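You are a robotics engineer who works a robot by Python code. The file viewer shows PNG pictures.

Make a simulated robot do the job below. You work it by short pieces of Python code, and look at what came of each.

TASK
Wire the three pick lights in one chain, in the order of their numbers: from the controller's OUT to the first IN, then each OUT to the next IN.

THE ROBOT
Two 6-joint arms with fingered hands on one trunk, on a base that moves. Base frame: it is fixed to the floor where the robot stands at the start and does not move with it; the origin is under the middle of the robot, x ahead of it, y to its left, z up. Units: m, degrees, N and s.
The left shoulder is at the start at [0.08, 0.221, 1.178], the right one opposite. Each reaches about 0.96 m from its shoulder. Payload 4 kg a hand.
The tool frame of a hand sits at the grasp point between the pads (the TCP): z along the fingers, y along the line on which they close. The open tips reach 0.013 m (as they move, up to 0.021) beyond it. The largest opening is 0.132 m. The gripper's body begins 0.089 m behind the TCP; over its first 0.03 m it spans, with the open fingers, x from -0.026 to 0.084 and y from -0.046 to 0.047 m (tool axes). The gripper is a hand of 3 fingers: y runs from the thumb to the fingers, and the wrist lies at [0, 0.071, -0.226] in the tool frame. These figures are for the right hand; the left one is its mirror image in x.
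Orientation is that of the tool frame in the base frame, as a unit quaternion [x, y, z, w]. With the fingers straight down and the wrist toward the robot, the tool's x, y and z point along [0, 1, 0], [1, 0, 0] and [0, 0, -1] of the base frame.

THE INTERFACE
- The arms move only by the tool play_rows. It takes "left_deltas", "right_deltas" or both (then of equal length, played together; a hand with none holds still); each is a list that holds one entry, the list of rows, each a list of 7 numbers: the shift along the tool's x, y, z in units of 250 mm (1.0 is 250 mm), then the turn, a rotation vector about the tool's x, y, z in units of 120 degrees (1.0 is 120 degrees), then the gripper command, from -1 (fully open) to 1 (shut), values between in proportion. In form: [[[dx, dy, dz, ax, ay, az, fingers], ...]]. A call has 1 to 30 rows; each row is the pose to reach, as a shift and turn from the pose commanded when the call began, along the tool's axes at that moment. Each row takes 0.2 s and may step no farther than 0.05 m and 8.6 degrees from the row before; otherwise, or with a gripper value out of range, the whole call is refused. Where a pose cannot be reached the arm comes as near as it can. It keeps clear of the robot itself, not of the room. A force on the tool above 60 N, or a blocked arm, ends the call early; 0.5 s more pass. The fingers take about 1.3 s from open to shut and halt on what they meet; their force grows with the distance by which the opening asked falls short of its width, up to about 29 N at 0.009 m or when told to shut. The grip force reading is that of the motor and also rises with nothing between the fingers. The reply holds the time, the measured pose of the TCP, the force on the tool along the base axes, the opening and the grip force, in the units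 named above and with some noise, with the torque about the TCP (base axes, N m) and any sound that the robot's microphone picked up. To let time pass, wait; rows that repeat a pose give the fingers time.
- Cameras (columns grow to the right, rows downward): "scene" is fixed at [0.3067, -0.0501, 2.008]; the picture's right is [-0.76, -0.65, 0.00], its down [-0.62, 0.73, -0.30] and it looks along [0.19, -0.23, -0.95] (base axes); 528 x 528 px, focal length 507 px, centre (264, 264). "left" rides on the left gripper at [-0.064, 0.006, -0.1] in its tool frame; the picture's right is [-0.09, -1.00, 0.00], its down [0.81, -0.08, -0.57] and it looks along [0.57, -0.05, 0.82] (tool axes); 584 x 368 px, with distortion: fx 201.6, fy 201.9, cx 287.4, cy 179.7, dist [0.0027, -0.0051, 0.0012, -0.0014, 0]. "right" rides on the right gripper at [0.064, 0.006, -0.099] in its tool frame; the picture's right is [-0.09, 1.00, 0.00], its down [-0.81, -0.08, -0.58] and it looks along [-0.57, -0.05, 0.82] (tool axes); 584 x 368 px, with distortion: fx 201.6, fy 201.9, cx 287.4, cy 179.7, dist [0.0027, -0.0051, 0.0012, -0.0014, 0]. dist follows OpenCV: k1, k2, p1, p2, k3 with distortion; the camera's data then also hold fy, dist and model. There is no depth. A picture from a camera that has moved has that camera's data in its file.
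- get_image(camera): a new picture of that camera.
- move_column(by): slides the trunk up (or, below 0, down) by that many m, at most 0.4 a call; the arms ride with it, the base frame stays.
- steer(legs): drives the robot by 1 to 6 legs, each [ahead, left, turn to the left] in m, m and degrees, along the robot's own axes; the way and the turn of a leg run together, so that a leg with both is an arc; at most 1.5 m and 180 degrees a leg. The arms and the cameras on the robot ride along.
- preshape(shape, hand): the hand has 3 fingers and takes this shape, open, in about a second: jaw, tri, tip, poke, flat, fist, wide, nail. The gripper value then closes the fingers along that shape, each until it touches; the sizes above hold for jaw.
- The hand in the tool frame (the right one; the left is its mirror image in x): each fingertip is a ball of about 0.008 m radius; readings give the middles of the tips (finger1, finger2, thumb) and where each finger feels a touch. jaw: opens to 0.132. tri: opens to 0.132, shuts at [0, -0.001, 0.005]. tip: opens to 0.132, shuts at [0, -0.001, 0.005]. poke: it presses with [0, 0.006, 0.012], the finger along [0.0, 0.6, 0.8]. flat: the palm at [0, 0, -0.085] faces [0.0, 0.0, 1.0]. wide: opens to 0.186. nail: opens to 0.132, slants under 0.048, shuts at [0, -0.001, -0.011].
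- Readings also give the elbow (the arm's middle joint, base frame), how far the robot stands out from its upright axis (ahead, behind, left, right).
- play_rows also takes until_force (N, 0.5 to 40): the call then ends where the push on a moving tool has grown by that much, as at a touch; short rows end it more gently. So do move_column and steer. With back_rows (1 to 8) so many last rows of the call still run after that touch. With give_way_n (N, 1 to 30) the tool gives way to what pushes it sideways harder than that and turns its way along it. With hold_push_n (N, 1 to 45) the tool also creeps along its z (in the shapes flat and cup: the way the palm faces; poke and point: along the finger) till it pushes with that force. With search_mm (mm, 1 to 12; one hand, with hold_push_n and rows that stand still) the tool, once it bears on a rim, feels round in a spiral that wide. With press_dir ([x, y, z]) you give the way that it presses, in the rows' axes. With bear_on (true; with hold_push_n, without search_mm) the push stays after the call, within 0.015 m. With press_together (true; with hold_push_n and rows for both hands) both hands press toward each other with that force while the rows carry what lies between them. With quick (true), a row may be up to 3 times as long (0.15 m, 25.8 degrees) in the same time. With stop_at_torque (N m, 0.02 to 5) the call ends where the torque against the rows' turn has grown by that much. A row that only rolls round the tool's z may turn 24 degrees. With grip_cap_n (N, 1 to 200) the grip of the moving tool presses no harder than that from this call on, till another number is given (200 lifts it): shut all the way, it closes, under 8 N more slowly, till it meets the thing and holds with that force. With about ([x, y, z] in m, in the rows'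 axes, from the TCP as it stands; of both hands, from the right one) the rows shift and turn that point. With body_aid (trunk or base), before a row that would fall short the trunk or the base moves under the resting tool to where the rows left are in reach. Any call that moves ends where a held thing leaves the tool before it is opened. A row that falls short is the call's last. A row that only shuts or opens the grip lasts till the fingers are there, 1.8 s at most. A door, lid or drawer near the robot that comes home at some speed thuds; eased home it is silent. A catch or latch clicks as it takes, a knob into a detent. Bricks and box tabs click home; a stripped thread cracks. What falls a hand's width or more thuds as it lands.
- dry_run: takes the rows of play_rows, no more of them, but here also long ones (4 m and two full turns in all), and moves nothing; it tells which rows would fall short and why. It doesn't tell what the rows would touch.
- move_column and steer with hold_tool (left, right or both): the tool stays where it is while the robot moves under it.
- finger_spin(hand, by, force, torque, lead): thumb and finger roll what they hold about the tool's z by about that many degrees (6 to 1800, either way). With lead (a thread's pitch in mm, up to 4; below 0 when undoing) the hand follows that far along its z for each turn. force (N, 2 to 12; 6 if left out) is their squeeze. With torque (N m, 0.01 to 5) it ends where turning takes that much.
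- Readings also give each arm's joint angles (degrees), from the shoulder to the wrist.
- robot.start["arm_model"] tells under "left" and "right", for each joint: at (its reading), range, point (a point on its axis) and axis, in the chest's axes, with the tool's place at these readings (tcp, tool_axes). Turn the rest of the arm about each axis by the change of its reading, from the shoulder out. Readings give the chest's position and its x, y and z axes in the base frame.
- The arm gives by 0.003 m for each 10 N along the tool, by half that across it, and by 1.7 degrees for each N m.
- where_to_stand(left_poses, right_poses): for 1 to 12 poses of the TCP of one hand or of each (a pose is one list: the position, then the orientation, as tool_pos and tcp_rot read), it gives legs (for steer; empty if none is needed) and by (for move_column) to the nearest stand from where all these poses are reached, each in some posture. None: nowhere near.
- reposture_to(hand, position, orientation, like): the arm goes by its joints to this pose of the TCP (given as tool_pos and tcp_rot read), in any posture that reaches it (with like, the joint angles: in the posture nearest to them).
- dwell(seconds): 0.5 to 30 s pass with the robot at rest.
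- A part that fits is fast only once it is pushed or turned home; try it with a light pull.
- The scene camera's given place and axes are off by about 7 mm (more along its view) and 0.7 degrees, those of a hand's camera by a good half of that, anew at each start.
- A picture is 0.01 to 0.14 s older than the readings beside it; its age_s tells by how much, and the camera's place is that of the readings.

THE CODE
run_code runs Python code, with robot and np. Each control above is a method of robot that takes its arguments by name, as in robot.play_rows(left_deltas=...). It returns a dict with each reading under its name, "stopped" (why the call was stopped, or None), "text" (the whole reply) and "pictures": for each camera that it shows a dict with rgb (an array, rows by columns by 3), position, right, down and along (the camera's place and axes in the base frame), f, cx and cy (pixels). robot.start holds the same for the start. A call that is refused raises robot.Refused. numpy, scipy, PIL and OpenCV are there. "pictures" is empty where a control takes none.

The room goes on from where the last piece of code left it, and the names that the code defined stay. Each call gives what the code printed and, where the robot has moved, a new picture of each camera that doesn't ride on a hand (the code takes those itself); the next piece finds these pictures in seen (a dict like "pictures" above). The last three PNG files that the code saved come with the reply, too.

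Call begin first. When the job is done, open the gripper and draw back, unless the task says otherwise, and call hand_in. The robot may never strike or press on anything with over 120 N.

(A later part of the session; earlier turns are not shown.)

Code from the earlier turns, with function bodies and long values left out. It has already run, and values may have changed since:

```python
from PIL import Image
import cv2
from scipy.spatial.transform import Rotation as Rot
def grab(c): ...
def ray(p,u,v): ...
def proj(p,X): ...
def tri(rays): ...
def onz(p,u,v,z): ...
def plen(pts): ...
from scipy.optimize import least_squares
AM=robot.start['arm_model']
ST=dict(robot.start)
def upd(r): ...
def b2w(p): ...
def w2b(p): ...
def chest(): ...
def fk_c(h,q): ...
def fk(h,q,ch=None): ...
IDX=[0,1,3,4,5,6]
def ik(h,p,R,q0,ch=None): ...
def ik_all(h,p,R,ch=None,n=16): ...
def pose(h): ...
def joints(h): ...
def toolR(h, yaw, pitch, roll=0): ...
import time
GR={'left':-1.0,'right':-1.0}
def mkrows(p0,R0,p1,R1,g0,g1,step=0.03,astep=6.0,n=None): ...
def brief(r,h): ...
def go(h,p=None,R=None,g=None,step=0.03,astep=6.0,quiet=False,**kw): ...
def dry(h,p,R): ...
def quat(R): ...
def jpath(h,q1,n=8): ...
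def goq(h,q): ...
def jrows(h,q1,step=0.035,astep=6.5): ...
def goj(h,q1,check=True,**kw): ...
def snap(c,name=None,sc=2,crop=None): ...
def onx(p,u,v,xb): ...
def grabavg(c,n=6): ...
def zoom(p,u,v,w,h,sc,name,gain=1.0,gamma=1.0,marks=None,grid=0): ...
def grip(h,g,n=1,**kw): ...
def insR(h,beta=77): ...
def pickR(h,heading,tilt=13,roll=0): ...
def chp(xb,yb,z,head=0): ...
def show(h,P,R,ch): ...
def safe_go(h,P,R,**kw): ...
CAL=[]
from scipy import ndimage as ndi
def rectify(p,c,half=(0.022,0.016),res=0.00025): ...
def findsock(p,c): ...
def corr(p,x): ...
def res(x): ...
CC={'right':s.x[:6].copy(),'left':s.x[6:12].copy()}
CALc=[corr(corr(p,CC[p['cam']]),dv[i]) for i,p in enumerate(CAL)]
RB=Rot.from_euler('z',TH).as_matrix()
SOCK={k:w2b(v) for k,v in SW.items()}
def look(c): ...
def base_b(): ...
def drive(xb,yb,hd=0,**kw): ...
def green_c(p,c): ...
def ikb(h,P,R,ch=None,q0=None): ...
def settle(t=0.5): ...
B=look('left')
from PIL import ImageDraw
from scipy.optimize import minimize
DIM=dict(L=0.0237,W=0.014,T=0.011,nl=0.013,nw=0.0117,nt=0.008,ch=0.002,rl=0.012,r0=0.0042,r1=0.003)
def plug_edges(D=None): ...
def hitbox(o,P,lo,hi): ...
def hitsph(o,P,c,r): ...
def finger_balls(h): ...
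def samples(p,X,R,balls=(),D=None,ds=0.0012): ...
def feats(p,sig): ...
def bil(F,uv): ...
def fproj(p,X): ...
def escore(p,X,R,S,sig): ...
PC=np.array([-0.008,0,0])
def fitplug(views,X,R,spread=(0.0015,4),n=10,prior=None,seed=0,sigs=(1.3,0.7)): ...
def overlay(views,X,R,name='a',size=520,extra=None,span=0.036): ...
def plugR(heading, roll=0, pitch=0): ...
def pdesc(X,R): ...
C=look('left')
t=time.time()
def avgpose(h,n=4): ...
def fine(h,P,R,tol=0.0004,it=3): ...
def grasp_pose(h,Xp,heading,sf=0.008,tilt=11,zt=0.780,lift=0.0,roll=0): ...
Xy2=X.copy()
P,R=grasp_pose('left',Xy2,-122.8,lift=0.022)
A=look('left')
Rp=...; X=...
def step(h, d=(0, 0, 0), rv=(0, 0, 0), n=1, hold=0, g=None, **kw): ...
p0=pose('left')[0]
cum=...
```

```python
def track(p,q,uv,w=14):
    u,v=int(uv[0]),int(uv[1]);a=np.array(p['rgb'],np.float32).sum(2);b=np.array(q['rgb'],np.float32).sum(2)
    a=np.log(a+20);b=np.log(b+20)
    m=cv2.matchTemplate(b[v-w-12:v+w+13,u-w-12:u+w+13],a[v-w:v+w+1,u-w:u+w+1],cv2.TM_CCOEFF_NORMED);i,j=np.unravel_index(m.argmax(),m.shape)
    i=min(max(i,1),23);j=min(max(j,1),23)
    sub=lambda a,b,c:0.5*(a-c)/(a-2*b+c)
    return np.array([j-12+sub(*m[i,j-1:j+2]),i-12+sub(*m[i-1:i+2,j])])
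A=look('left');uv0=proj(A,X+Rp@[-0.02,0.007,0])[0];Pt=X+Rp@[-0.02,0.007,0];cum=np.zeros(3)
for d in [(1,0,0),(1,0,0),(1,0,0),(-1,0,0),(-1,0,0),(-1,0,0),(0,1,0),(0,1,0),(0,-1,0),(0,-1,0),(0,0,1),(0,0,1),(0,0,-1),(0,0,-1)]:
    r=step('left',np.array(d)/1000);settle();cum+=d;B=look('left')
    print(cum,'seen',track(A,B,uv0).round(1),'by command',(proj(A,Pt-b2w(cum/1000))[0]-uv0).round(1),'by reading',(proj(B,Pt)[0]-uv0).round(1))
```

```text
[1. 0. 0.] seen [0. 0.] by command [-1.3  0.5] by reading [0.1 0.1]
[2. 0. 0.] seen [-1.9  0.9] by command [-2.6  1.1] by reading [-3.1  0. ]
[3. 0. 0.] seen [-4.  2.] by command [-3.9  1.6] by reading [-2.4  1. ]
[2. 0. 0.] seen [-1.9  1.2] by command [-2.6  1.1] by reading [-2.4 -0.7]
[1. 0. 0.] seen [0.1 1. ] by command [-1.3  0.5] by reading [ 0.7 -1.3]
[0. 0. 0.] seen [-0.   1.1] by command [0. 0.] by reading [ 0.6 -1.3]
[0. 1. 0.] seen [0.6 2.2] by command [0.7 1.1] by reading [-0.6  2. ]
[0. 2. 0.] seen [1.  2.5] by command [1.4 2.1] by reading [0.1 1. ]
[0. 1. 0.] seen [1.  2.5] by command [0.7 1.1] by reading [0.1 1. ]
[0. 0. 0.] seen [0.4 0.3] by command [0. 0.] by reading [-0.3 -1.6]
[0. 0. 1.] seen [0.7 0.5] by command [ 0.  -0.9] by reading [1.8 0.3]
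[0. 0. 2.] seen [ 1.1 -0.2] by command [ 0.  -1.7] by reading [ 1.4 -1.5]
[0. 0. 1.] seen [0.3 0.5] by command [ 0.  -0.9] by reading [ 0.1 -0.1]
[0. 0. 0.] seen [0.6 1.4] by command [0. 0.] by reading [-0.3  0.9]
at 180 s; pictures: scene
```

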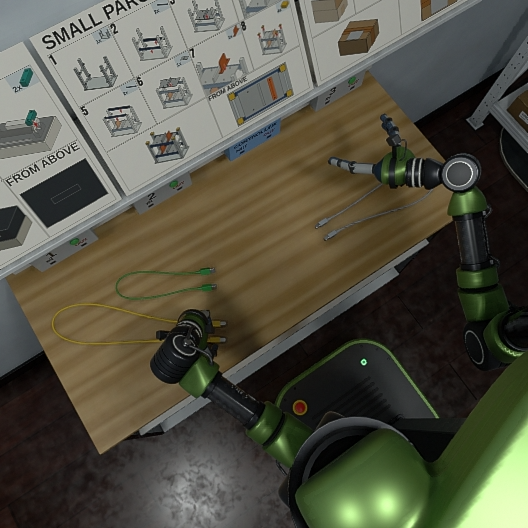

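```python
def onside(z): return lambda a,b:((a[2]-z)/0.0004)**2+(np.degrees(np.arccos(min(1,abs(b[2,1]))))/1.5)**2
P,R=grasp_pose('left',X,-123.1,lift=0.005)
go('left',P,R,step=0.01)
r=step('left',(0,0,-0.012),n=12,until_force=2.0);brief(r,'left');print(r['text'])
settle();tp,tR=pose('left');print('ball bottoms',[round((tp+tR@t)[2]-0.008,4) for t in np.array(ST['left_fingertips'])])
```

```text
left t 181.1 pos_b [0.5268 0.0392 0.801 ] F_b [ 0.9 -0.8  0.5] w 0.0267 gf 0.1 q [20.6, -10.0, 0.0, 109.7, -142.4, 82.6, -49.5] stopped: None
  > left joints allow a turn about the tool's z of: [50.0, -30.0]
left t 182.8 pos_b [0.5261 0.0382 0.7971] F_b [-0.5  0.8  0.4] w 0.0268 gf 0.1 q [20.6, -10.1, 0.0, 109.1, -142.5, 82.0, -49.9] stopped: stopped in row 6 (left hand): the force on the tool changed by as much as was asked; the commanded pose now lies on the row's line, as far along as the tool got
  > left joints allow a turn about the tool's z of: [50.0, -30.0] | stopped in row 6 (left hand): the force on the tool changed by as much as was asked; the commanded pose now lies on the row's line, as far along as the tool got
clock: 182.8
left_tool_pos: [0.5154, -0.1124, 0.7971]
left_tcp_rot: [-0.345, 0.934, -0.031, -0.088]
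left_wrist_force: [-0.3, 0.9, 0.4]
left_ft_torque: [0.04, 0.0, -0.02]
left_gripper_width: 0.0268
left_finger_force: 0.1
left_shape: jaw
left_fingertips: [[-0.0126, 0.0216, 0.006], [0.012, 0.0201, 0.005], [-0.0002, -0.0222, 0.0042]]
left_touch: [[-0.0158, 0.0203, 0.0145], -, -]
left_joint angles: [20.6, -10.1, 0.0, 109.1, -142.5, 82.0, -49.9]
left_elbow: [0.1616, -0.0566, 1.0023]
right_tool_pos: [0.5179, -0.6427, 1.0151]
right_tcp_rot: [0.837, -0.066, 0.533, 0.105]
right_wrist_force: [0.3, 0.0, -0.7]
right_ft_torque: [0.0, 0.01, 0.0]
right_gripper_width: 0.1309
right_finger_force: 0.0
right_shape: jaw
right_fingertips: [[0.0118, 0.072, 0.0051], [-0.0122, 0.0731, 0.0049], [0.0001, -0.0742, 0.0037]]
right_joint angles: [20.3, -10.4, 0.0, 125.7, 58.3, -78.4, 45.0]
right_elbow: [0.0371, -0.4626, 1.0057]
left joints allow a turn about the tool's z of: [50.0, -30.0]
trunk travel left (down, up): [-0.632, 0.208]
robot x, y, heading: [0.0462, -0.2476, -15.9]
stands out: [0.585, 0.29, 0.397, 0.389]
chest position: [0.0495, -0.2466, 1.379]
chest axes: [[0.9613, -0.2755, -0.0013], [0.2755, 0.9613, 0.0], [0.0012, -0.0003, 1.0]]
stopped in row 6 (left hand): the force on the tool changed by as much as was asked; the commanded pose now lies on the row's line, as far along as the tool got
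ball bottoms [np.float64(0.781), np.float64(0.7865), np.float64(0.7848)]
at 183 s; pictures: scene
```

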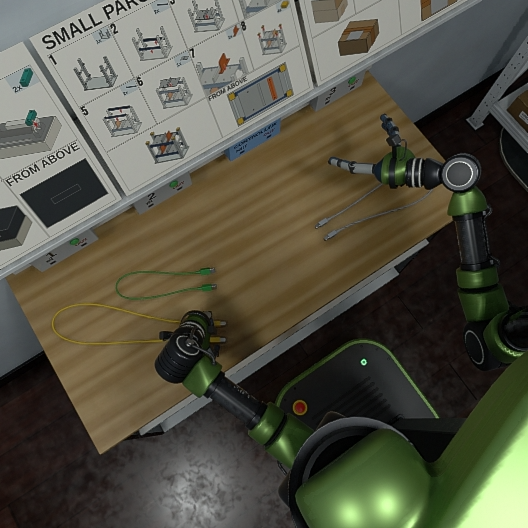

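```python
def own(h):
    A=look(h);A['balls']=finger_balls(h);return A
def inplug(h,X,Rp):
    tp,tR=pose(h);o=np.array([(Rp.T@(tp+tR@t-X))*1000 for t in np.array(ST[h+'_fingertips'])]).round(1);print('tips in plug frame (mm; fwd, wide, thin)',o.tolist());return o
A=own('left');X,Rp=fitplug([A],X,Rp,n=3,prior=onside(0.7878));pdesc(X,Rp);inplug('left',X,Rp)
overlay([A],X,Rp,size=600)
```

```text
fit scores [np.float64(-36.4), np.float64(-36.4), np.float64(-36.4)] spread deg [np.float64(0.1), np.float64(0.1)]
plug front [0.515  0.0236 0.7878] heading -123.6 pitch 0.0 roll(0=on side) -0.1
tips in plug frame (mm; fwd, wide, thin) [[-29.2, 1.2, 20.4], [-5.3, 6.7, 18.7], [-17.8, 5.1, -23.5]]
at 183 s; pictures: a.png
```

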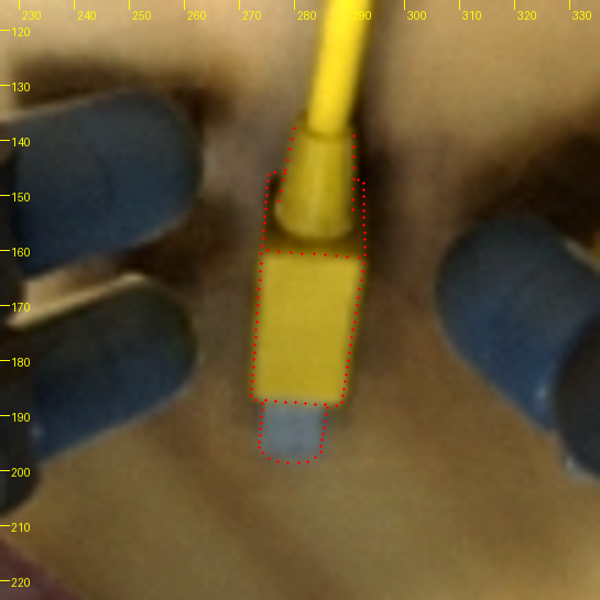

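```python
d=w2b(Rp@np.array([-0.002,-0.0002,0.0014]))
rv=w2b(Rp@np.array([0,0,-1.0]))
step('left',d,rv,n=2);settle();inplug('left',X,Rp);print(ST.get('left_touch'))
r=grip('left',1.0,grip_cap_n=6)
r=grip('left',1.0,n=3,grip_cap_n=6)
A=own('left')
r=grip('left',1.0,n=3,grip_cap_n=200);settle()
B=own('left')
X2,Rp2=fitplug([B],X,Rp,n=6,spread=(0.001,5),prior=lambda a,b:((a[2]-0.7878)/0.001)**2);pdesc(X2,Rp2);inplug('left',X2,Rp2)
overlay([A,B],X2,Rp2,size=700)
```

```text
tips in plug frame (mm; fwd, wide, thin) [[-32.8, 0.2, 23.5], [-8.7, 5.4, 21.8], [-21.3, 3.9, -20.4]]
[[-0.0164, 0.0192, 0.0149], None, None]
left g 1.0 w 0.0086 gf 6.2 tips [[-0.0119, 0.0103, 0.0043], [0.0116, 0.012, 0.0051], [-0.0001, -0.0117, 0.0022]] F [-0.1 -0.3  1.4] None ['left_touch: [[-0.0121, 0.0045, 0.0079], [0.0113, 0.0058, 0.0057], [-0.0009, -0.0058, 0.0035]]']
left g 1.0 w 0.0081 gf 6.0 tips [[-0.0119, 0.0103, 0.0043], [0.0116, 0.012, 0.0051], [-0.0001, -0.0117, 0.0022]] F [-0.   0.5  2.1] None ['left_touch: [[-0.0123, 0.005, 0.0081], [0.0109, 0.0056, 0.0045], [0.0003, -0.0062, 0.0039]]']
left g 1.0 w 0.008 gf 28.8 tips [[-0.0121, 0.0089, 0.0048], [0.0116, 0.012, 0.0051], [-0.0002, -0.0092, 0.0023]] F [-0.6  0.3  1.3] None ['left_touch: [[-0.0117, 0.004, 0.0059], [0.0114, 0.0066, 0.0036], [0.0, -0.0036, 0.0025]]']
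fit scores [np.float64(-24.9), np.float64(-24.7), np.float64(-23.0), np.float64(-22.8), np.float64(-22.8)] spread deg [np.float64(3.7), np.float64(8.2), np.float64(8.4)]
plug front [0.5127 0.0214 0.7879] heading -121.6 pitch 1.2 roll(0=on side) 9.4
tips in plug frame (mm; fwd, wide, thin) [[-36.0, 3.8, 8.6], [-12.6, 7.6, 11.6], [-24.2, 4.9, -9.7]]
at 188 s; pictures: scene, a.png
```

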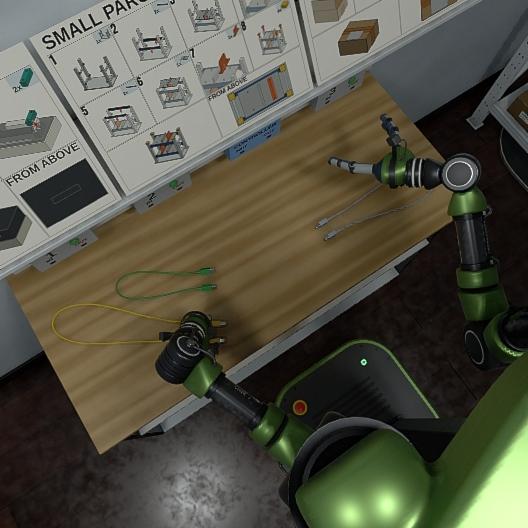

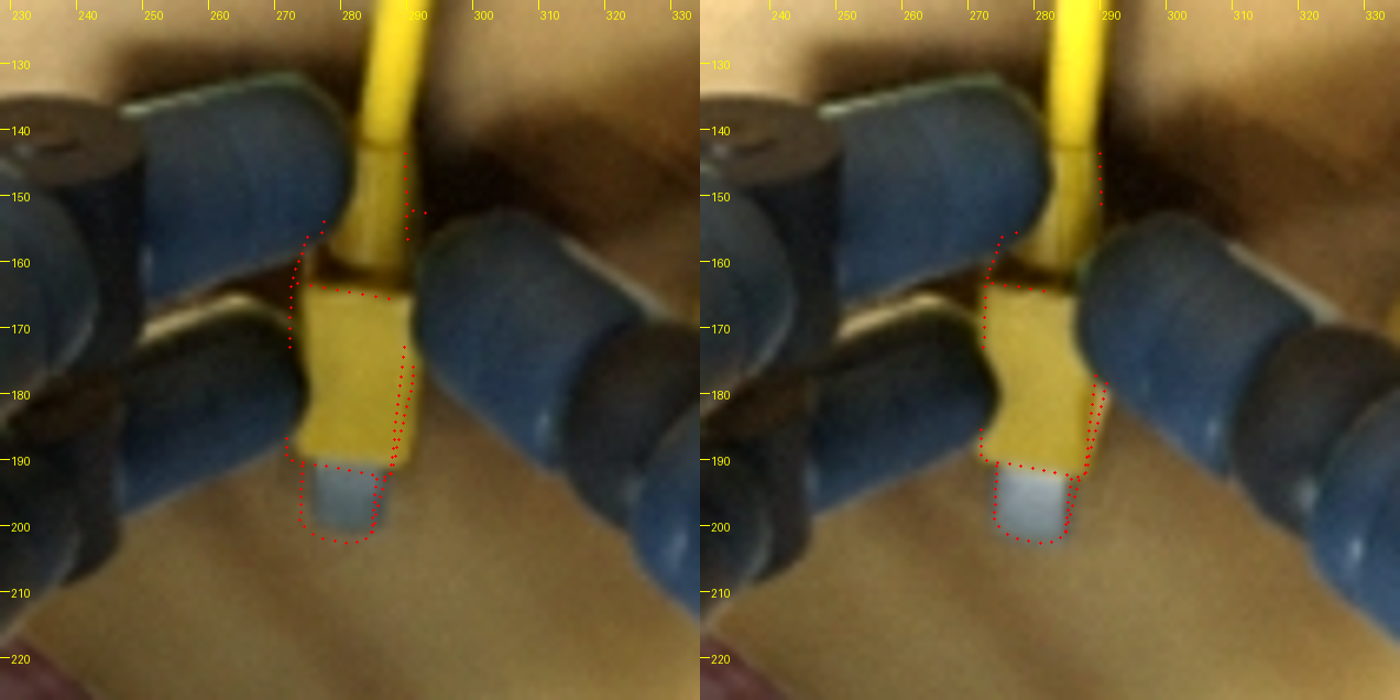

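```python
def tohand(h,X,Rp):
    tp,tR=pose(h);return tR.T@(X-tp),tR.T@Rp
def fromhand(h,H):
    tp,tR=pose(h);return tp+tR@H[0],tR@H[1]
H=tohand('left',X2,Rp2);print(H)
step('left',(0,0,0.07),n=9);settle();brief(ST,'left');print(ST.get('left_touch'))
A=own('left');overlay([A],*fromhand('left',H),size=500)
q=joints('left')
for P,hd,roll in [((0.53,-0.12,0.87),-105,-25),((0.56,-0.30,0.87),-85,-50),((0.62,-0.40,0.88),-50,-75),((0.70,-0.39,0.894),-15,-90),((0.76,-0.349,0.894),0,-90),((0.842,-0.349,0.894),0,-90)]:
    q,e=ikb('left',P,pickR('left',hd,10,roll),None,q);print(P,hd,roll,q.round(0),round(e,3))
```

```text
(array([ 0.023 , -0.0011,  0.0124]), array([[ 0.9885,  0.1509, -0.0008],
       [-0.025 ,  0.1689,  0.9853],
       [ 0.1488, -0.974 ,  0.1708]]))
left t 191.0 pos_b [0.5272 0.0421 0.8666] F_b [0.5 0.  0.1] w 0.008 gf 28.9 q [20.8, -8.7, 0.0, 119.7, -143.4, 91.3, -43.4] stopped: None
[[-0.0118, 0.0037, 0.0055], [0.0104, 0.0068, 0.0041], [-0.0005, -0.0036, 0.0035]]
(0.53, -0.12, 0.87) -105 -25 [  -9.    3.    0.  109. -164.   97.    2.] 0.035
(0.56, -0.3, 0.87) -85 -50 [ -26.   27.    0.   69. -164.  100.   40.] 0.022
(0.62, -0.4, 0.88) -50 -75 [ -24.   43.    0.   32. -146.   85.   66.] 0.0
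(0.7, -0.39, 0.894) -15 -90 [ -18.   31.    0.   45. -128.   72.   87.] 0.0
(0.76, -0.349, 0.894) 0 -90 [ -14.   29.    0.   49. -129.   65.   96.] 0.0
(0.842, -0.349, 0.894) 0 -90 [ -13.   50.    0.   12. -123.   54.   82.] 0.023
at 191 s; pictures: scene, a.png
```

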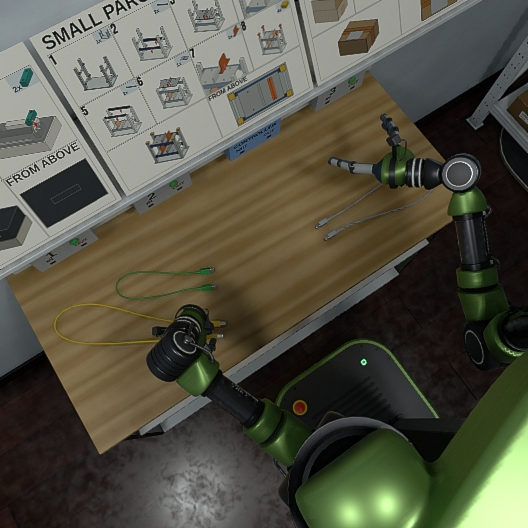

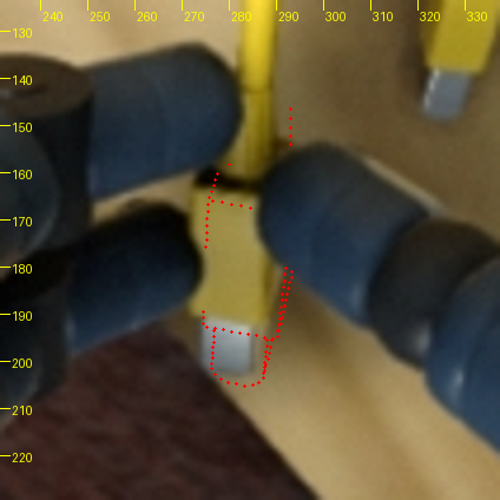

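```python
MOUNT={}
for h in('left','right'):
    L=[corr(p,CC[h]) for p in CAL if p['cam']==h]
    ps=np.array([p['tR'].T@(p['position']-p['tp']) for p in L]);Rs=Rot.from_matrix([p['tR'].T@np.stack([p['right'],p['down'],p['along']],1) for p in L])
    m=Rs.mean();print(h,ps.mean(0),ps.std(0),np.degrees((Rs*m.inv()).as_rotvec().std(0)))
    MOUNT[h]=(ps.mean(0),m.as_matrix())
for p in (A,B): print(p['tR'].T@(p['position']-p['tp']))
# tool reading against the calibrated per-view camera poses
for p in CALc:
    h=p['cam'];print(h,(w2b(p['position']-p['tp']-p['tR']@MOUNT[h][0])*1000).round(1),end='; ')
```

```text
left [-0.0623  0.006  -0.1023] [0.0008 0.0005 0.0008] [0.039  0.0741 0.1327]
right [ 0.0677  0.0063 -0.0998] [0.0008 0.0009 0.0006] [0.0462 0.0827 0.0464]
[-0.0627  0.0061 -0.1021]
[-0.0619  0.0045 -0.1035]
right [-0.1 -0.1 -0.6]; right [-0.6 -0.9  0.1]; right [-0.9  0.9 -0.3]; right [ 0.4 -0.5  0.3]; right [ 0.7  1.5 -0. ]; right [-0.7  0.4  0. ]; right [ 1.6 -0.8  0.9]; right [-0.6  0.2  0.4]; left [ 0.5  0.5 -0.8]; left [0.4 0.1 0.5]; left [-0.3 -0.6 -0. ]; left [-0.7  0.3  1.6]; left [ 0.5  0.8 -0.3]; left [ 1.3 -0.1 -0.6]; left [-0.9 -0.  -0.3]; left [-1.   0.4 -0.2];
at 191 s; pictures: none, as the robot has not moved
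```

```python
def tool_from(p):
    C=np.stack([p['right'],p['down'],p['along']],1);m=MOUNT[p['cam']];tR=C@m[1].T;return p['position']-tR@m[0],tR
def look(c):
    p=grab(c);p['rgb']=np.array(p['rgb']);p['cam']=c
    p=corr(p,CC[c]);p['tp'],p['tR']=tool_from(p);return p
_pc={}
def pose(h):
    if _pc.get(h,(None,))[0]!=ST['clock']:
        p=look(h);_pc[h]=(ST['clock'],p['tp'],p['tR'])
    return _pc[h][1].copy(),_pc[h][2].copy()
tp,tR=tool_from(B);H=(tR.T@(X2-tp),tR.T@Rp2);print(H[0])
drive(0.13,-0.33,hold_tool='left')
r=upd(robot.move_column(by=-0.05,hold_tool='both'))
q=joints('left');print(q);WP=[]
for P,hd,roll in [((0.53,-0.12,0.87),-110,-35),((0.56,-0.30,0.87),-85,-60),((0.62,-0.40,0.88),-50,-80),((0.70,-0.39,0.894),-15,-90),((0.76,-0.349,0.894),0,-90),((0.842,-0.349,0.894),0,-90)]:
    q,e=ikb('left',P,pickR('left',hd,10,roll),None,q);print(P,hd,roll,q.round(0),round(e,3));WP.append(q)
brief(ST,'right')
```

```text
[0.0225 0.0005 0.0136]
base (array([ 0.1294, -0.3264]), 0.6499999999999986) None stands out [0.584, 0.29, 0.504, 0.389] chest z 1.3797
[  38.    -0.3    0.   119.8 -137.1  107.6  -50.1]
(0.53, -0.12, 0.87) -110 -35 [   3.    6.    0.  112. -164.  115.  -10.] 0.028
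(0.56, -0.3, 0.87) -85 -60 [ -16.   23.    0.   78. -164.  115.   33.] 0.015
(0.62, -0.4, 0.88) -50 -80 [ -14.   29.    0.   61. -142.  106.   68.] 0.0
(0.7, -0.39, 0.894) -15 -90 [  -7.   21.    0.   70. -130.   89.   92.] 0.0
(0.76, -0.349, 0.894) 0 -90 [  -3.   21.    0.   70. -131.   81.   99.] 0.0
(0.842, -0.349, 0.894) 0 -90 [  -2.   39.    0.   41. -129.   74.   89.] 0.0
right t 195.2 pos_b [ 0.694  -0.5728  1.0159] F_b [ 0.2  0.1 -0.6] w 0.1309 gf 0.0 q [20.3, -7.3, 0.0, 131.5, 57.1, -83.2, 52.7] stopped: None
at 195 s; pictures: scene
```

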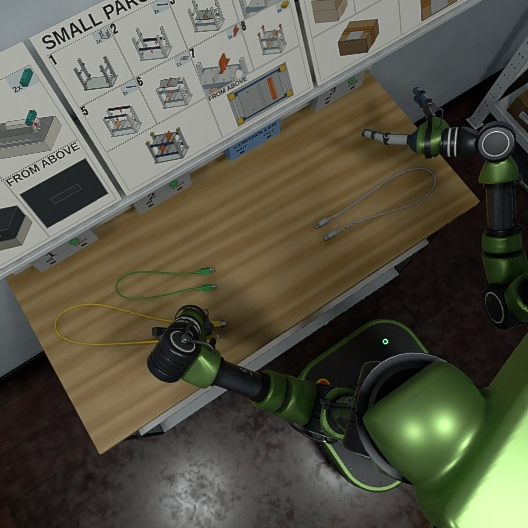

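```python
def pdir(h,q):
    p,R,_=fk(h,q);return w2b(p).round(3),w2b(R@H[1][:,0]).round(2)
qA=np.array([8,-8,0,118,-142,100,-8.]);qB=np.array([-18,14,0,78,-144,98,52.])
for q in(qA,(qA+qB)/2,qB): print(pdir('left',q))
goj('left',qA,step=0.02,astep=4)
```

```text
(array([ 0.481, -0.18 ,  0.839]), array([-0.27, -0.87,  0.41]))
(array([ 0.509, -0.28 ,  0.827]), array([ 0.12, -0.87,  0.47]))
(array([ 0.526, -0.396,  0.823]), array([ 0.46, -0.86,  0.23]))
left t 198.0 pos_b [ 0.4793 -0.1805  0.84  ] F_b [ 0.2 -0.1  0.1] w 0.0081 gf 28.8 q [7.9, -8.5, 0.0, 118.6, -142.0, 100.2, -8.0] stopped: None
  > left joints allow a turn about the tool's z of: [50.0, -30.0]
at 198 s; pictures: scene
```

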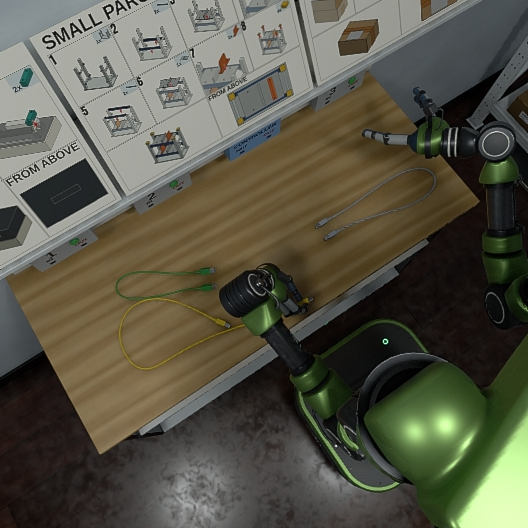

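```python
_,RBq,_=fk('left',qB)
qB2,e=ik('left',b2w((0.57,-0.36,0.89)),RBq,qB);print(qB2,e)
r=goj('left',qB2,step=0.02,astep=4)
if r: r=goj('left',WP[3],step=0.02,astep=4)
if r: r=goj('left',WP[4],step=0.02,astep=4)
settle();A=own('left');overlay([A],*fromhand('left',H),size=500);zoom(A,292,184,584,368,2,'left');print(ST['left_touch'])
```

```text
[ -12.6089   19.6513    0.       81.2342 -143.1674  108.3285   52.9804] 1.4755981784261125e-12
left t 201.8 pos_b [ 0.572  -0.3604  0.8898] F_b [ 0.2 -0.   0.4] w 0.0081 gf 29.1 q [-12.8, 18.9, 0.0, 82.6, -143.2, 108.4, 53.5] stopped: None
  > left joints allow a turn about the tool's z of: [130.0, -10.0]
left t 205.0 pos_b [ 0.6988 -0.3883  0.8925] F_b [0.9 0.5 0.1] w 0.0081 gf 29.3 q [-7.1, 20.5, 0.0, 70.8, -130.0, 89.6, 91.8] stopped: None
  > left joints allow a turn about the tool's z of: [180.0, -50.0]
left t 206.4 pos_b [ 0.7607 -0.3514  0.8916] F_b [-1.3 -0.5  1. ] w 0.0081 gf 29.2 q [-3.1, 20.5, 0.0, 70.8, -130.9, 81.2, 99.3] stopped: None
  > left joints allow a turn about the tool's z of: [180.0, -80.0]
left origin 0 0 scale 2
[[-0.0113, 0.0041, 0.0055], [0.0101, 0.0081, 0.0043], [-0.0006, -0.0045, 0.0035]]
at 207 s; pictures: scene, a.png, left.png
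```

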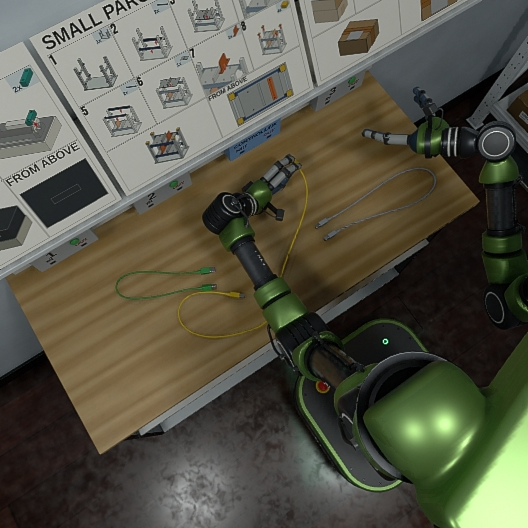

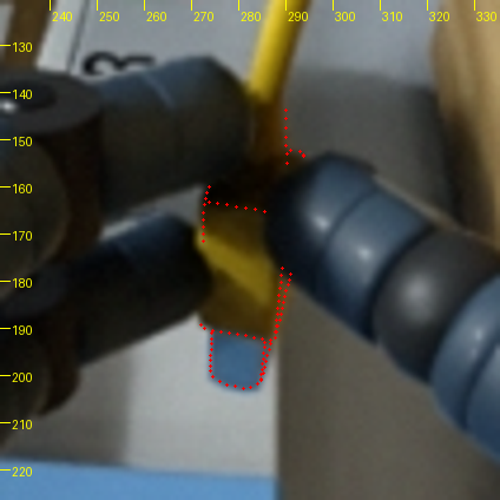

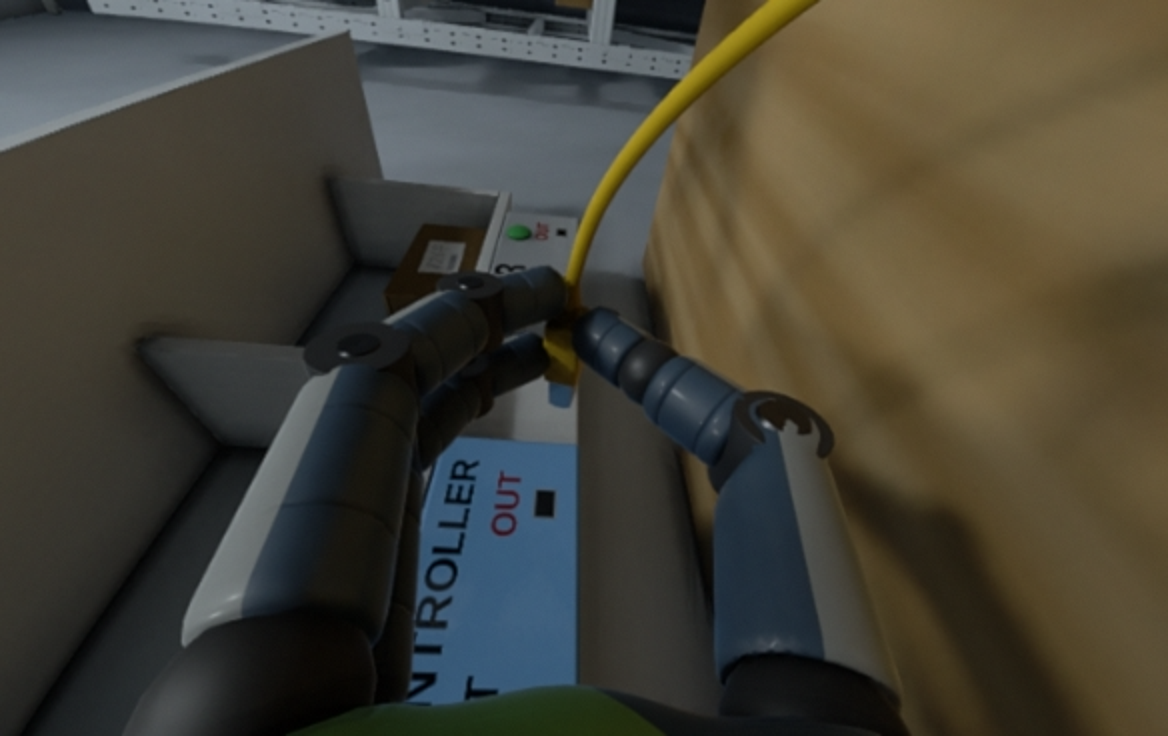

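```python
c1=onx(A,140/2,342/2,0.864);c2=onx(A,330/2,178/2,0.864);print(c1,c2,w2b(onz(A,349/2,32/2,c1[2])),w2b(onz(A,2/2,152/2,c1[2])))
def hand_sph(h,g=None):
    s=1 if h=='right' else -1;g=GR[h] if g is None else g;o=max(0.0,(1-g)/2*0.132)/2
    L=[]
    for x,sy in((0.012,1),(-0.012,1),(0,-1)):
        tip=np.array([x,sy*(o+0.008),0.005]);kn=np.array([x,sy*(0.046+o*0.35),-0.028+o*0.05]);bs=np.array([x,sy*0.034,-0.085])
        for t in(0,.5): L.append((*(tip+(kn-tip)*t),0.009))
        for t in(0,.33,.66,1): L.append((*(kn+(bs-kn)*t),0.013))
    for y in(-0.02,0.02): L.append((0,y,-0.11,0.029))
    L+=[(s*0.066,0.006,-0.108,0.024),(s*0.04,0.006,-0.125,0.02),(0,0.015,-0.145,0.04),(0,0.04,-0.175,0.036),(0,0.071,-0.226,0.055)]
    return np.array(L)
def arm_sph(h,q,ch=None,g=None):
    p,R,pts=fk(h,q,ch);Hs=hand_sph(h,g);C=p+Hs[:,:3]@R.T;r=list(Hs[:,3]);C=list(C)
    for t in(.2,.4,.6,.8,1): C.append(pts[5]+(pts[3]-pts[5])*t);r.append(0.045 if t<.7 else 0.065)
    for t in(.25,.5): C.append(pts[3]+(pts[1]-pts[3])*t);r.append(0.055)
    return w2b(np.array(C)),np.array(r)
BOXES=[((0.45,-0.76,0.0),(1.0,0.39,0.781)),((0.8613,-0.68,0.878),(1.1,0.33,1.2)),((0.90,-2,0),(1.2,2,2)),((0.76,-0.80,1.10),(1.1,0.45,1.8))]
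def clear_env(C,r):
    return min((np.linalg.norm(np.maximum(np.maximum(np.array(lo)-C,C-np.array(hi)),0),axis=1)-r).min() for lo,hi in BOXES)
def clear(h,q,ch=None,g=None,other=None):
    C,r=arm_sph(h,q,ch,g);o='left' if h=='right' else 'right';C2,r2=other or arm_sph(o,joints(o),ch)
    return clear_env(C,r),(np.linalg.norm(C[:,None]-C2[None],axis=2)-r[:,None]-r2[None]).min()
def path_clear(h,q1,n=12):
    q0=joints(h);o='left' if h=='right' else 'right';oth=arm_sph(o,joints(o))
    return np.min([clear(h,q0+(q1-q0)*s,other=oth) for s in np.linspace(0,1,n+1)[1:]],0)
def find_view(h,T,dirb,dist=0.13,g=None,q0=None,n=6,marg=0.02):
    # T: target (bench), dirb: wanted direction from target to camera (bench)
    dirb=np.array(dirb,float);dirb/=np.linalg.norm(dirb);rg=np.array(AM[h]['range'])[IDX];o='left' if h=='right' else 'right';oth=arm_sph(o,joints(o));m=MOUNT[h]
    q0=joints(h) if q0 is None else np.array(q0,float);Hs=hand_sph(h,g)
    def f(x):
        q=np.zeros(7);q[IDX]=x;p,R,_=fk(h,q);cp=p+R@m[0];v=(R@m[1]).T@(b2w(T)-cp);z=max(v[2],0.02);ce,co=clear(h,q,g=g,other=oth)
        Tt=R.T@(b2w(T)-p);d=Tt-m[0];L=np.linalg.norm(d);u=d/L;t=np.clip((Hs[:-5,:3]-m[0])@u,0,L);occ=(np.linalg.norm(m[0]+t[:,None]*u-Hs[:-5,:3],axis=1)-Hs[:-5,3]).min()
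        return np.r_[(w2b(cp)-T-dirb*dist)*30,max(0,abs(v[0]/z)-0.9)*5,max(0,abs(v[1]/z)-0.55)*5,max(0,0.05-v[2])*100,max(0,marg+0.004-ce)*300,max(0,marg+0.01-co)*300,max(0,0.02-occ)*100,(x-q0[IDX])*0.002]
    lo=rg[:,0]+6;hi=rg[:,1]-6;lo[4]=-100;hi[4]=100
    if q0[5]<0: hi[4]=-15
    else: lo[4]=15
    rs=np.random.RandomState(1);best=None
    for i in range(n):
        s=least_squares(f,np.clip(q0[IDX]+(i>0)*rs.randn(6)*[10,10,15,35,25,50],lo+.1,hi-.1),bounds=(lo,hi),max_nfev=40,x_scale=10)
        if best is None or s.cost<best.cost: best=s
    q=np.zeros(7);q[IDX]=best.x;p,R,_=fk(h,q);d=w2b(p+R@m[0])-T
    print('view',q.round(0),'cost %.2f'%best.cost,'cam rel',d.round(3),'clear',np.round(clear(h,q,g=g,other=oth),3),'path',path_clear(h,q).round(3));return q
print(clear('left',joints('left')),clear('left',WP[5]))
grip('right',0.7)
Xh,Rh=fromhand('left',H);T=w2b(Xh)
t=time.time()
qv1=find_view('right',T,(0.1,-0.5,0.85),0.12);qv2=find_view('right',T,(0.2,-1,0.1),0.12);print(time.time()-t)
```

```text
[ 0.864  -0.4341  1.1349] [ 0.864  -0.6812  1.1318] [ 0.7603 -0.8115  1.1349] [ 0.761  -0.4418  1.1349]
(np.float64(0.05395300580161712), np.float64(0.16634311954125067)) (np.float64(-0.0027692136497542343), np.float64(0.20962178086970115))
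right g 0.7 w 0.0201 gf 0.0 tips [[0.0121, 0.0187, 0.0046], [-0.0124, 0.0185, 0.0053], [0.0003, -0.0184, 0.0043]] F [-0.2  0.4  0. ] None ['left_touch: [[-0.0105, 0.0041, 0.0057], [0.0109, 0.0075, 0.0035], [-0.0003, -0.0044, 0.0032]]']
view [ -3.  16.   0.  96.  35. -90.  57.] cost 0.10 cam rel [ 0.004 -0.065  0.111] clear [0.024 0.03 ] path [0.024 0.03 ]
view [ -2.  11.   0.  80.  95. -43.  93.] cost 0.02 cam rel [ 0.022 -0.117  0.012] clear [0.024 0.03 ] path [0.024 0.03 ]
2.5154407024383545
at 210 s; pictures: scene
```

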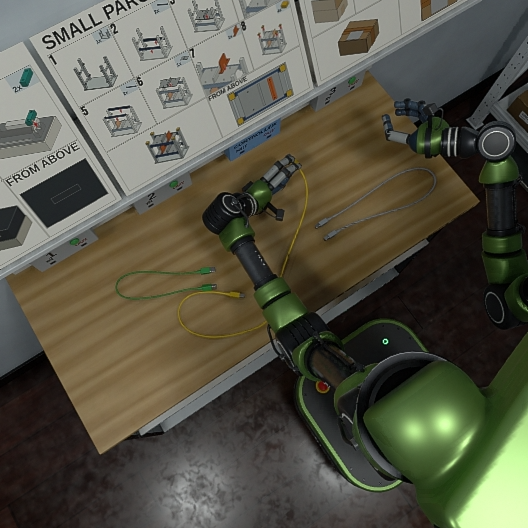

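```python
BOXES[3]=((0.755,-0.82,1.125),(1.1,0.46,1.8))
for q in(qv1,qv2): p,R,_=fk('right',q);print(w2b(p).round(3),w2b(R[:,2]).round(2))
def other_view(o,h):
    V=look(o);V['balls']=finger_balls(h);return V
goj('right',qv1);settle();V1=other_view('right','left')
print(path_clear('right',qv2))
goj('right',qv2);settle();V2=other_view('right','left')
A=own('left')
Xh,Rh=fromhand('left',H)
Xh,Rh=fitplug([A,V1,V2],Xh,Rh,n=8,spread=(0.001,5));pdesc(Xh,Rh);inplug('left',Xh,Rh);overlay([A,V1,V2],Xh,Rh,size=600,span=0.03)
```

```text
[ 0.811 -0.449  0.887] [ 0.67  0.04 -0.74]
[ 0.814 -0.367  0.859] [ 0.52  0.62 -0.59]
right t 211.7 pos_b [ 0.8089 -0.447   0.8844] F_b [-0.3 -1.   0.1] w 0.0195 gf 0.1 q [-3.1, 15.6, 0.0, 96.4, 34.9, -89.6, 57.5] stopped: None
  > right joints allow a turn about the tool's z of: [100.0, -240.0]
[ 0.0241 -0.0075]
right t 216.0 pos_b [ 0.815  -0.3681  0.8607] F_b [0.8 0.4 0.4] w 0.0196 gf 0.1 q [-1.3, 10.4, 0.0, 80.7, 94.2, -42.8, 94.7] stopped: None
  > right joints allow a turn about the tool's z of: [30.0, -300.0]
fit scores [np.float64(-123.4), np.float64(-122.8), np.float64(-122.7), np.float64(-122.6), np.float64(-122.6)] spread deg [np.float64(0.1), np.float64(0.1), np.float64(0.1)]
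plug front [ 0.7831 -0.3593  0.8917] heading 4.1 pitch -2.2 roll(0=on side) -74.1
tips in plug frame (mm; fwd, wide, thin) [[-34.0, 5.3, 6.4], [-9.9, 8.3, 10.2], [-21.6, 4.4, -11.5]]
at 216 s; pictures: scene, a.png
```

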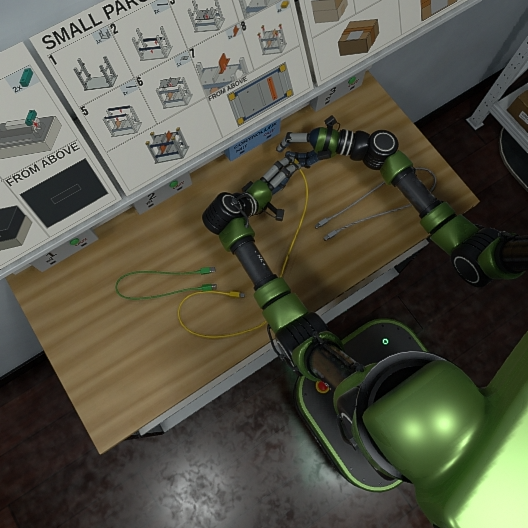

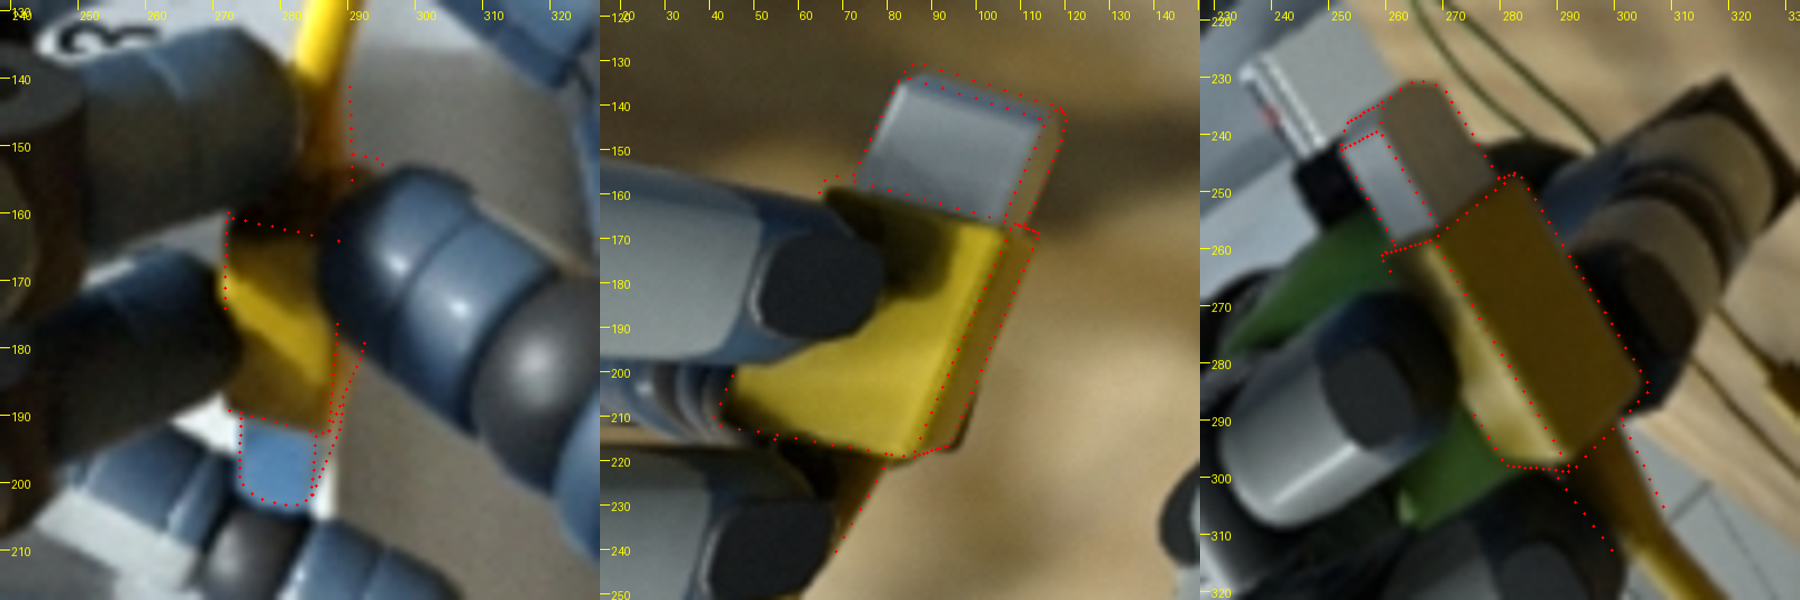

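```python
_goj=goj
def goj(h,q1,marg=0.008,**kw):
    c=path_clear(h,np.array(q1,float))
    if c.min()<marg: print('NOT MOVED, clearance',c);return None
    return _goj(h,q1,**kw)
def shifted(p,d):
    q=dict(p);q['cx']=p['cx']+d[0];q['cy']=p['cy']+d[1];return q
def refine(views,X,R,dims=False,relief=False,n=4,sd=0.0005):
    # first view is the reference; the others may shift in the picture a little
    for p in views: feats(p,0.7)
    nv=len(views);keys=['L','W','T','nl','nw','nt'];best=None;rs=np.random.RandomState(0)
    def un(x):
        R2=R@Rot.from_rotvec(x[3:6]*0.05).as_matrix();X2=X+R@PC+R@(x[:3]*0.001)-R2@PC
        vs=[views[0]]+[shifted(p,x[6+2*i:8+2*i]) for i,p in enumerate(views[1:])]
        D=dict(DIM)
        if dims:
            for k,v in zip(keys,x[4+2*nv:]): D[k]+=v*0.001
        return X2,R2,vs,D
    pxs=[p['f']/((X-p['position'])@p['along'])*sd for p in views[1:]]
    def getS(x):
        X2,R2,vs,D=un(x);S=[samples(p,X2,R2,p.get('balls',()),D) for p in vs]
        return S if relief else [tuple(a[s_[0][:,0]>-D['L']-1e-5] for a in s_) for s_ in S]
    for i in range(n):
        x=np.zeros(4+2*nv+(6 if dims else 0));x[:4+2*nv]+=rs.randn(4+2*nv)*0.5*(i>0)
        for it in range(2):
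            S0_=getS(x);D0=un(x)[3]
            def f(x):
                X2,R2,vs,D=un(x);S=S0_
                if dims:
                    S=[]
                    for P,Tn,Wt in S0_:
                        nose=(np.abs(P[:,1])<D0['nw']/2+1e-6)&(np.abs(P[:,2])<D0['nt']/2+1e-6)&(P[:,0]>0)
                        sc=np.where(nose[:,None],[D[k]/D0[k] for k in('nl','nw','nt')],[D[k]/D0[k] for k in('L','W','T')]);S.append((P*sc,Tn,Wt))
                return -sum(escore(p,X2,R2,s_,0.7) for p,s_ in zip(vs,S))+0.3*sum(((x[6+2*i:8+2*i]/pxs[i])**2).sum() for i in range(nv-1))+(2*(x[4+2*nv:]**2).sum() if dims else 0)
            o=minimize(f,x,method='BFGS',options=dict(maxiter=60,eps=0.02));x=o.x
        if best is None or o.fun<best.fun: best=o
    X2,R2,vs,D=un(best.x);print('refine',round(best.fun,1),'view shifts px',best.x[6:4+2*nv].round(1),{k:round(D[k]*1000,2) for k in keys} if dims else '')
    return X2,R2,vs,D
X3,R3_,vs,D=refine([A,V1,V2],Xh,Rh,dims=True);pdesc(X3,R3_);inplug('left',X3,R3_)
Dold=dict(DIM);DIM.update(D);overlay(vs,X3,R3_,size=600,span=0.026);DIM.update(Dold)
```

```text
refine -120.3 view shifts px [ 0.4  1.4 -0.5 -0.4] {'L': np.float64(23.21), 'W': np.float64(14.19), 'T': np.float64(10.97), 'nl': np.float64(12.98), 'nw': np.float64(11.74), 'nt': np.float64(7.9)}
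plug front [ 0.7829 -0.3591  0.8917] heading 5.2 pitch -2.0 roll(0=on side) -73.1
tips in plug frame (mm; fwd, wide, thin) [[-33.7, 5.9, 6.3], [-9.6, 8.4, 10.1], [-21.4, 4.4, -11.6]]
at 216 s; pictures: a.png
```

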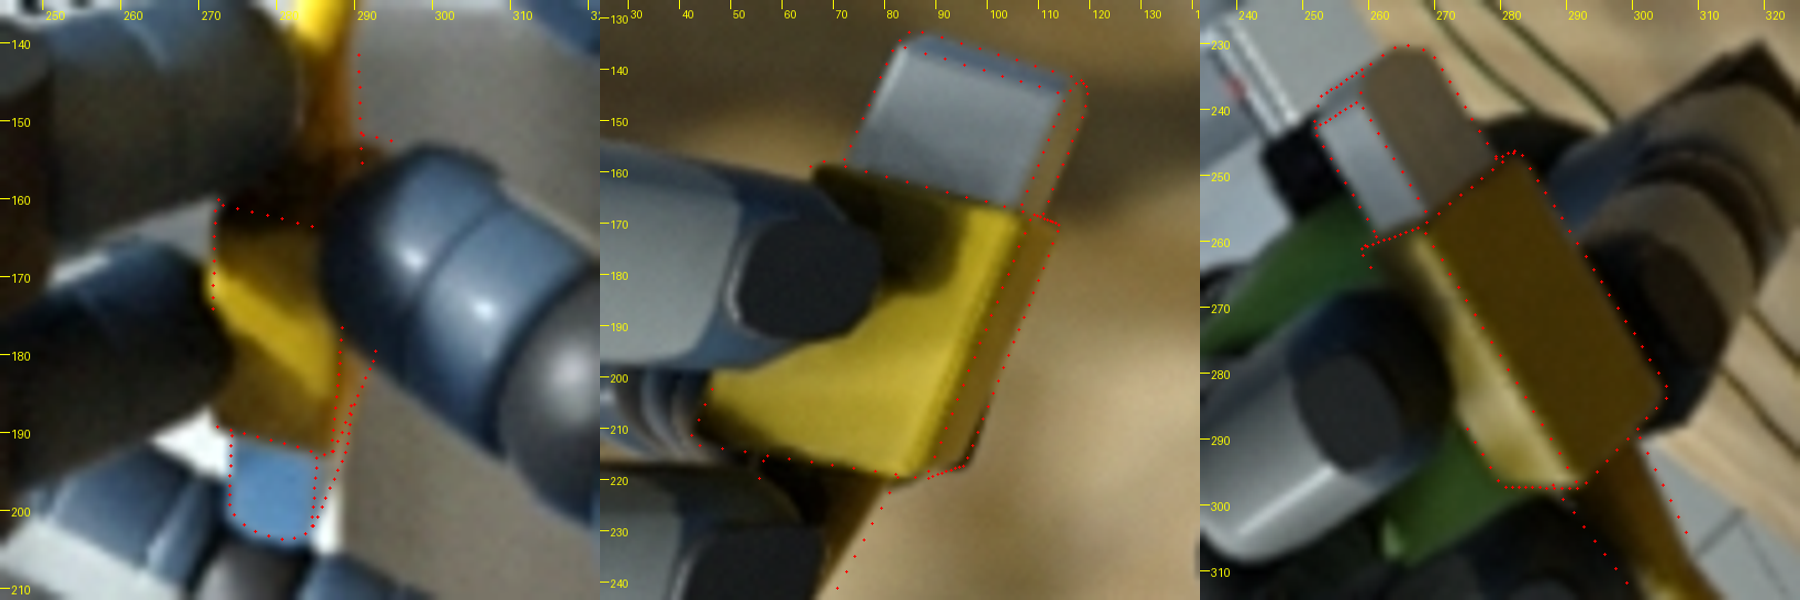

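```python
DIM.update(L=0.0232,W=0.0141,T=0.011)
tp,tR=tool_from(A);H=(tR.T@(X3-tp),tR.T@R3_);print(H)
def ins_pose(h,sock,depth,yaw=0,H_=None,dy=0,dz=0):
    # depth: how far the nose tip is inside the face (negative: stand-off)
    H_=H_ or H;best=None
    for sgn in(1,-1):
        Rp=RB@Rot.from_euler('z',yaw,degrees=True).as_matrix()@np.diag([1,sgn,sgn]);tR=Rp@H_[1].T
        if tR[2,1]>0: best=(Rp,tR)
    Rp,tR=best;tip=b2w(SOCK[sock]+[depth,dy,dz]);return tip-Rp[:,0]*DIM['nl']-tR@H_[0],tR
P,R=ins_pose('left','cout',0.013);q,e=ik('left',P,R,joints('left'));print(w2b(P),w2b(R[:,2]),q,e,'wrist',w2b(fk('left',q)[2][5]),'elbow',w2b(fk('left',q)[2][3]))
step('right',(-0.01,-0.10,0.0),n=5);step('right',(-0.03,-0.03,0.08),n=4);brief(ST,'right')
Sx=grab('scene');W=fk('left',joints('left'))[2];
zoom(Sx,*proj(Sx,W[6])[0],130,110,8,'a',marks=proj(Sx,W[3:]),gain=1.3)
```

```text
(array([0.021 , 0.0001, 0.0114]), array([[ 0.996 ,  0.0886,  0.0065],
       [-0.0321,  0.2899,  0.9565],
       [ 0.0829, -0.9529,  0.2916]]))
[ 0.8397 -0.3395  0.8902] [ 0.0829 -0.9529  0.2916] [  -0.2606   48.3489    0.       12.0893 -108.7508   72.1091   64.5947] 0.02410628305449354 wrist [ 0.794  -0.1053  0.9099] elbow [ 0.5152 -0.1063  1.1115]
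right t 219.2 pos_b [ 0.7745 -0.4989  0.9393] F_b [ 0.1 -0.3 -0.6] w 0.0196 gf 0.1 q [16.4, 7.0, 0.0, 98.2, 85.4, -60.6, 112.4] stopped: None
  > right joints allow a turn about the tool's z of: [40.0, -90.0]
a origin 181 156 scale 8
at 219 s; pictures: scene, a.png
```

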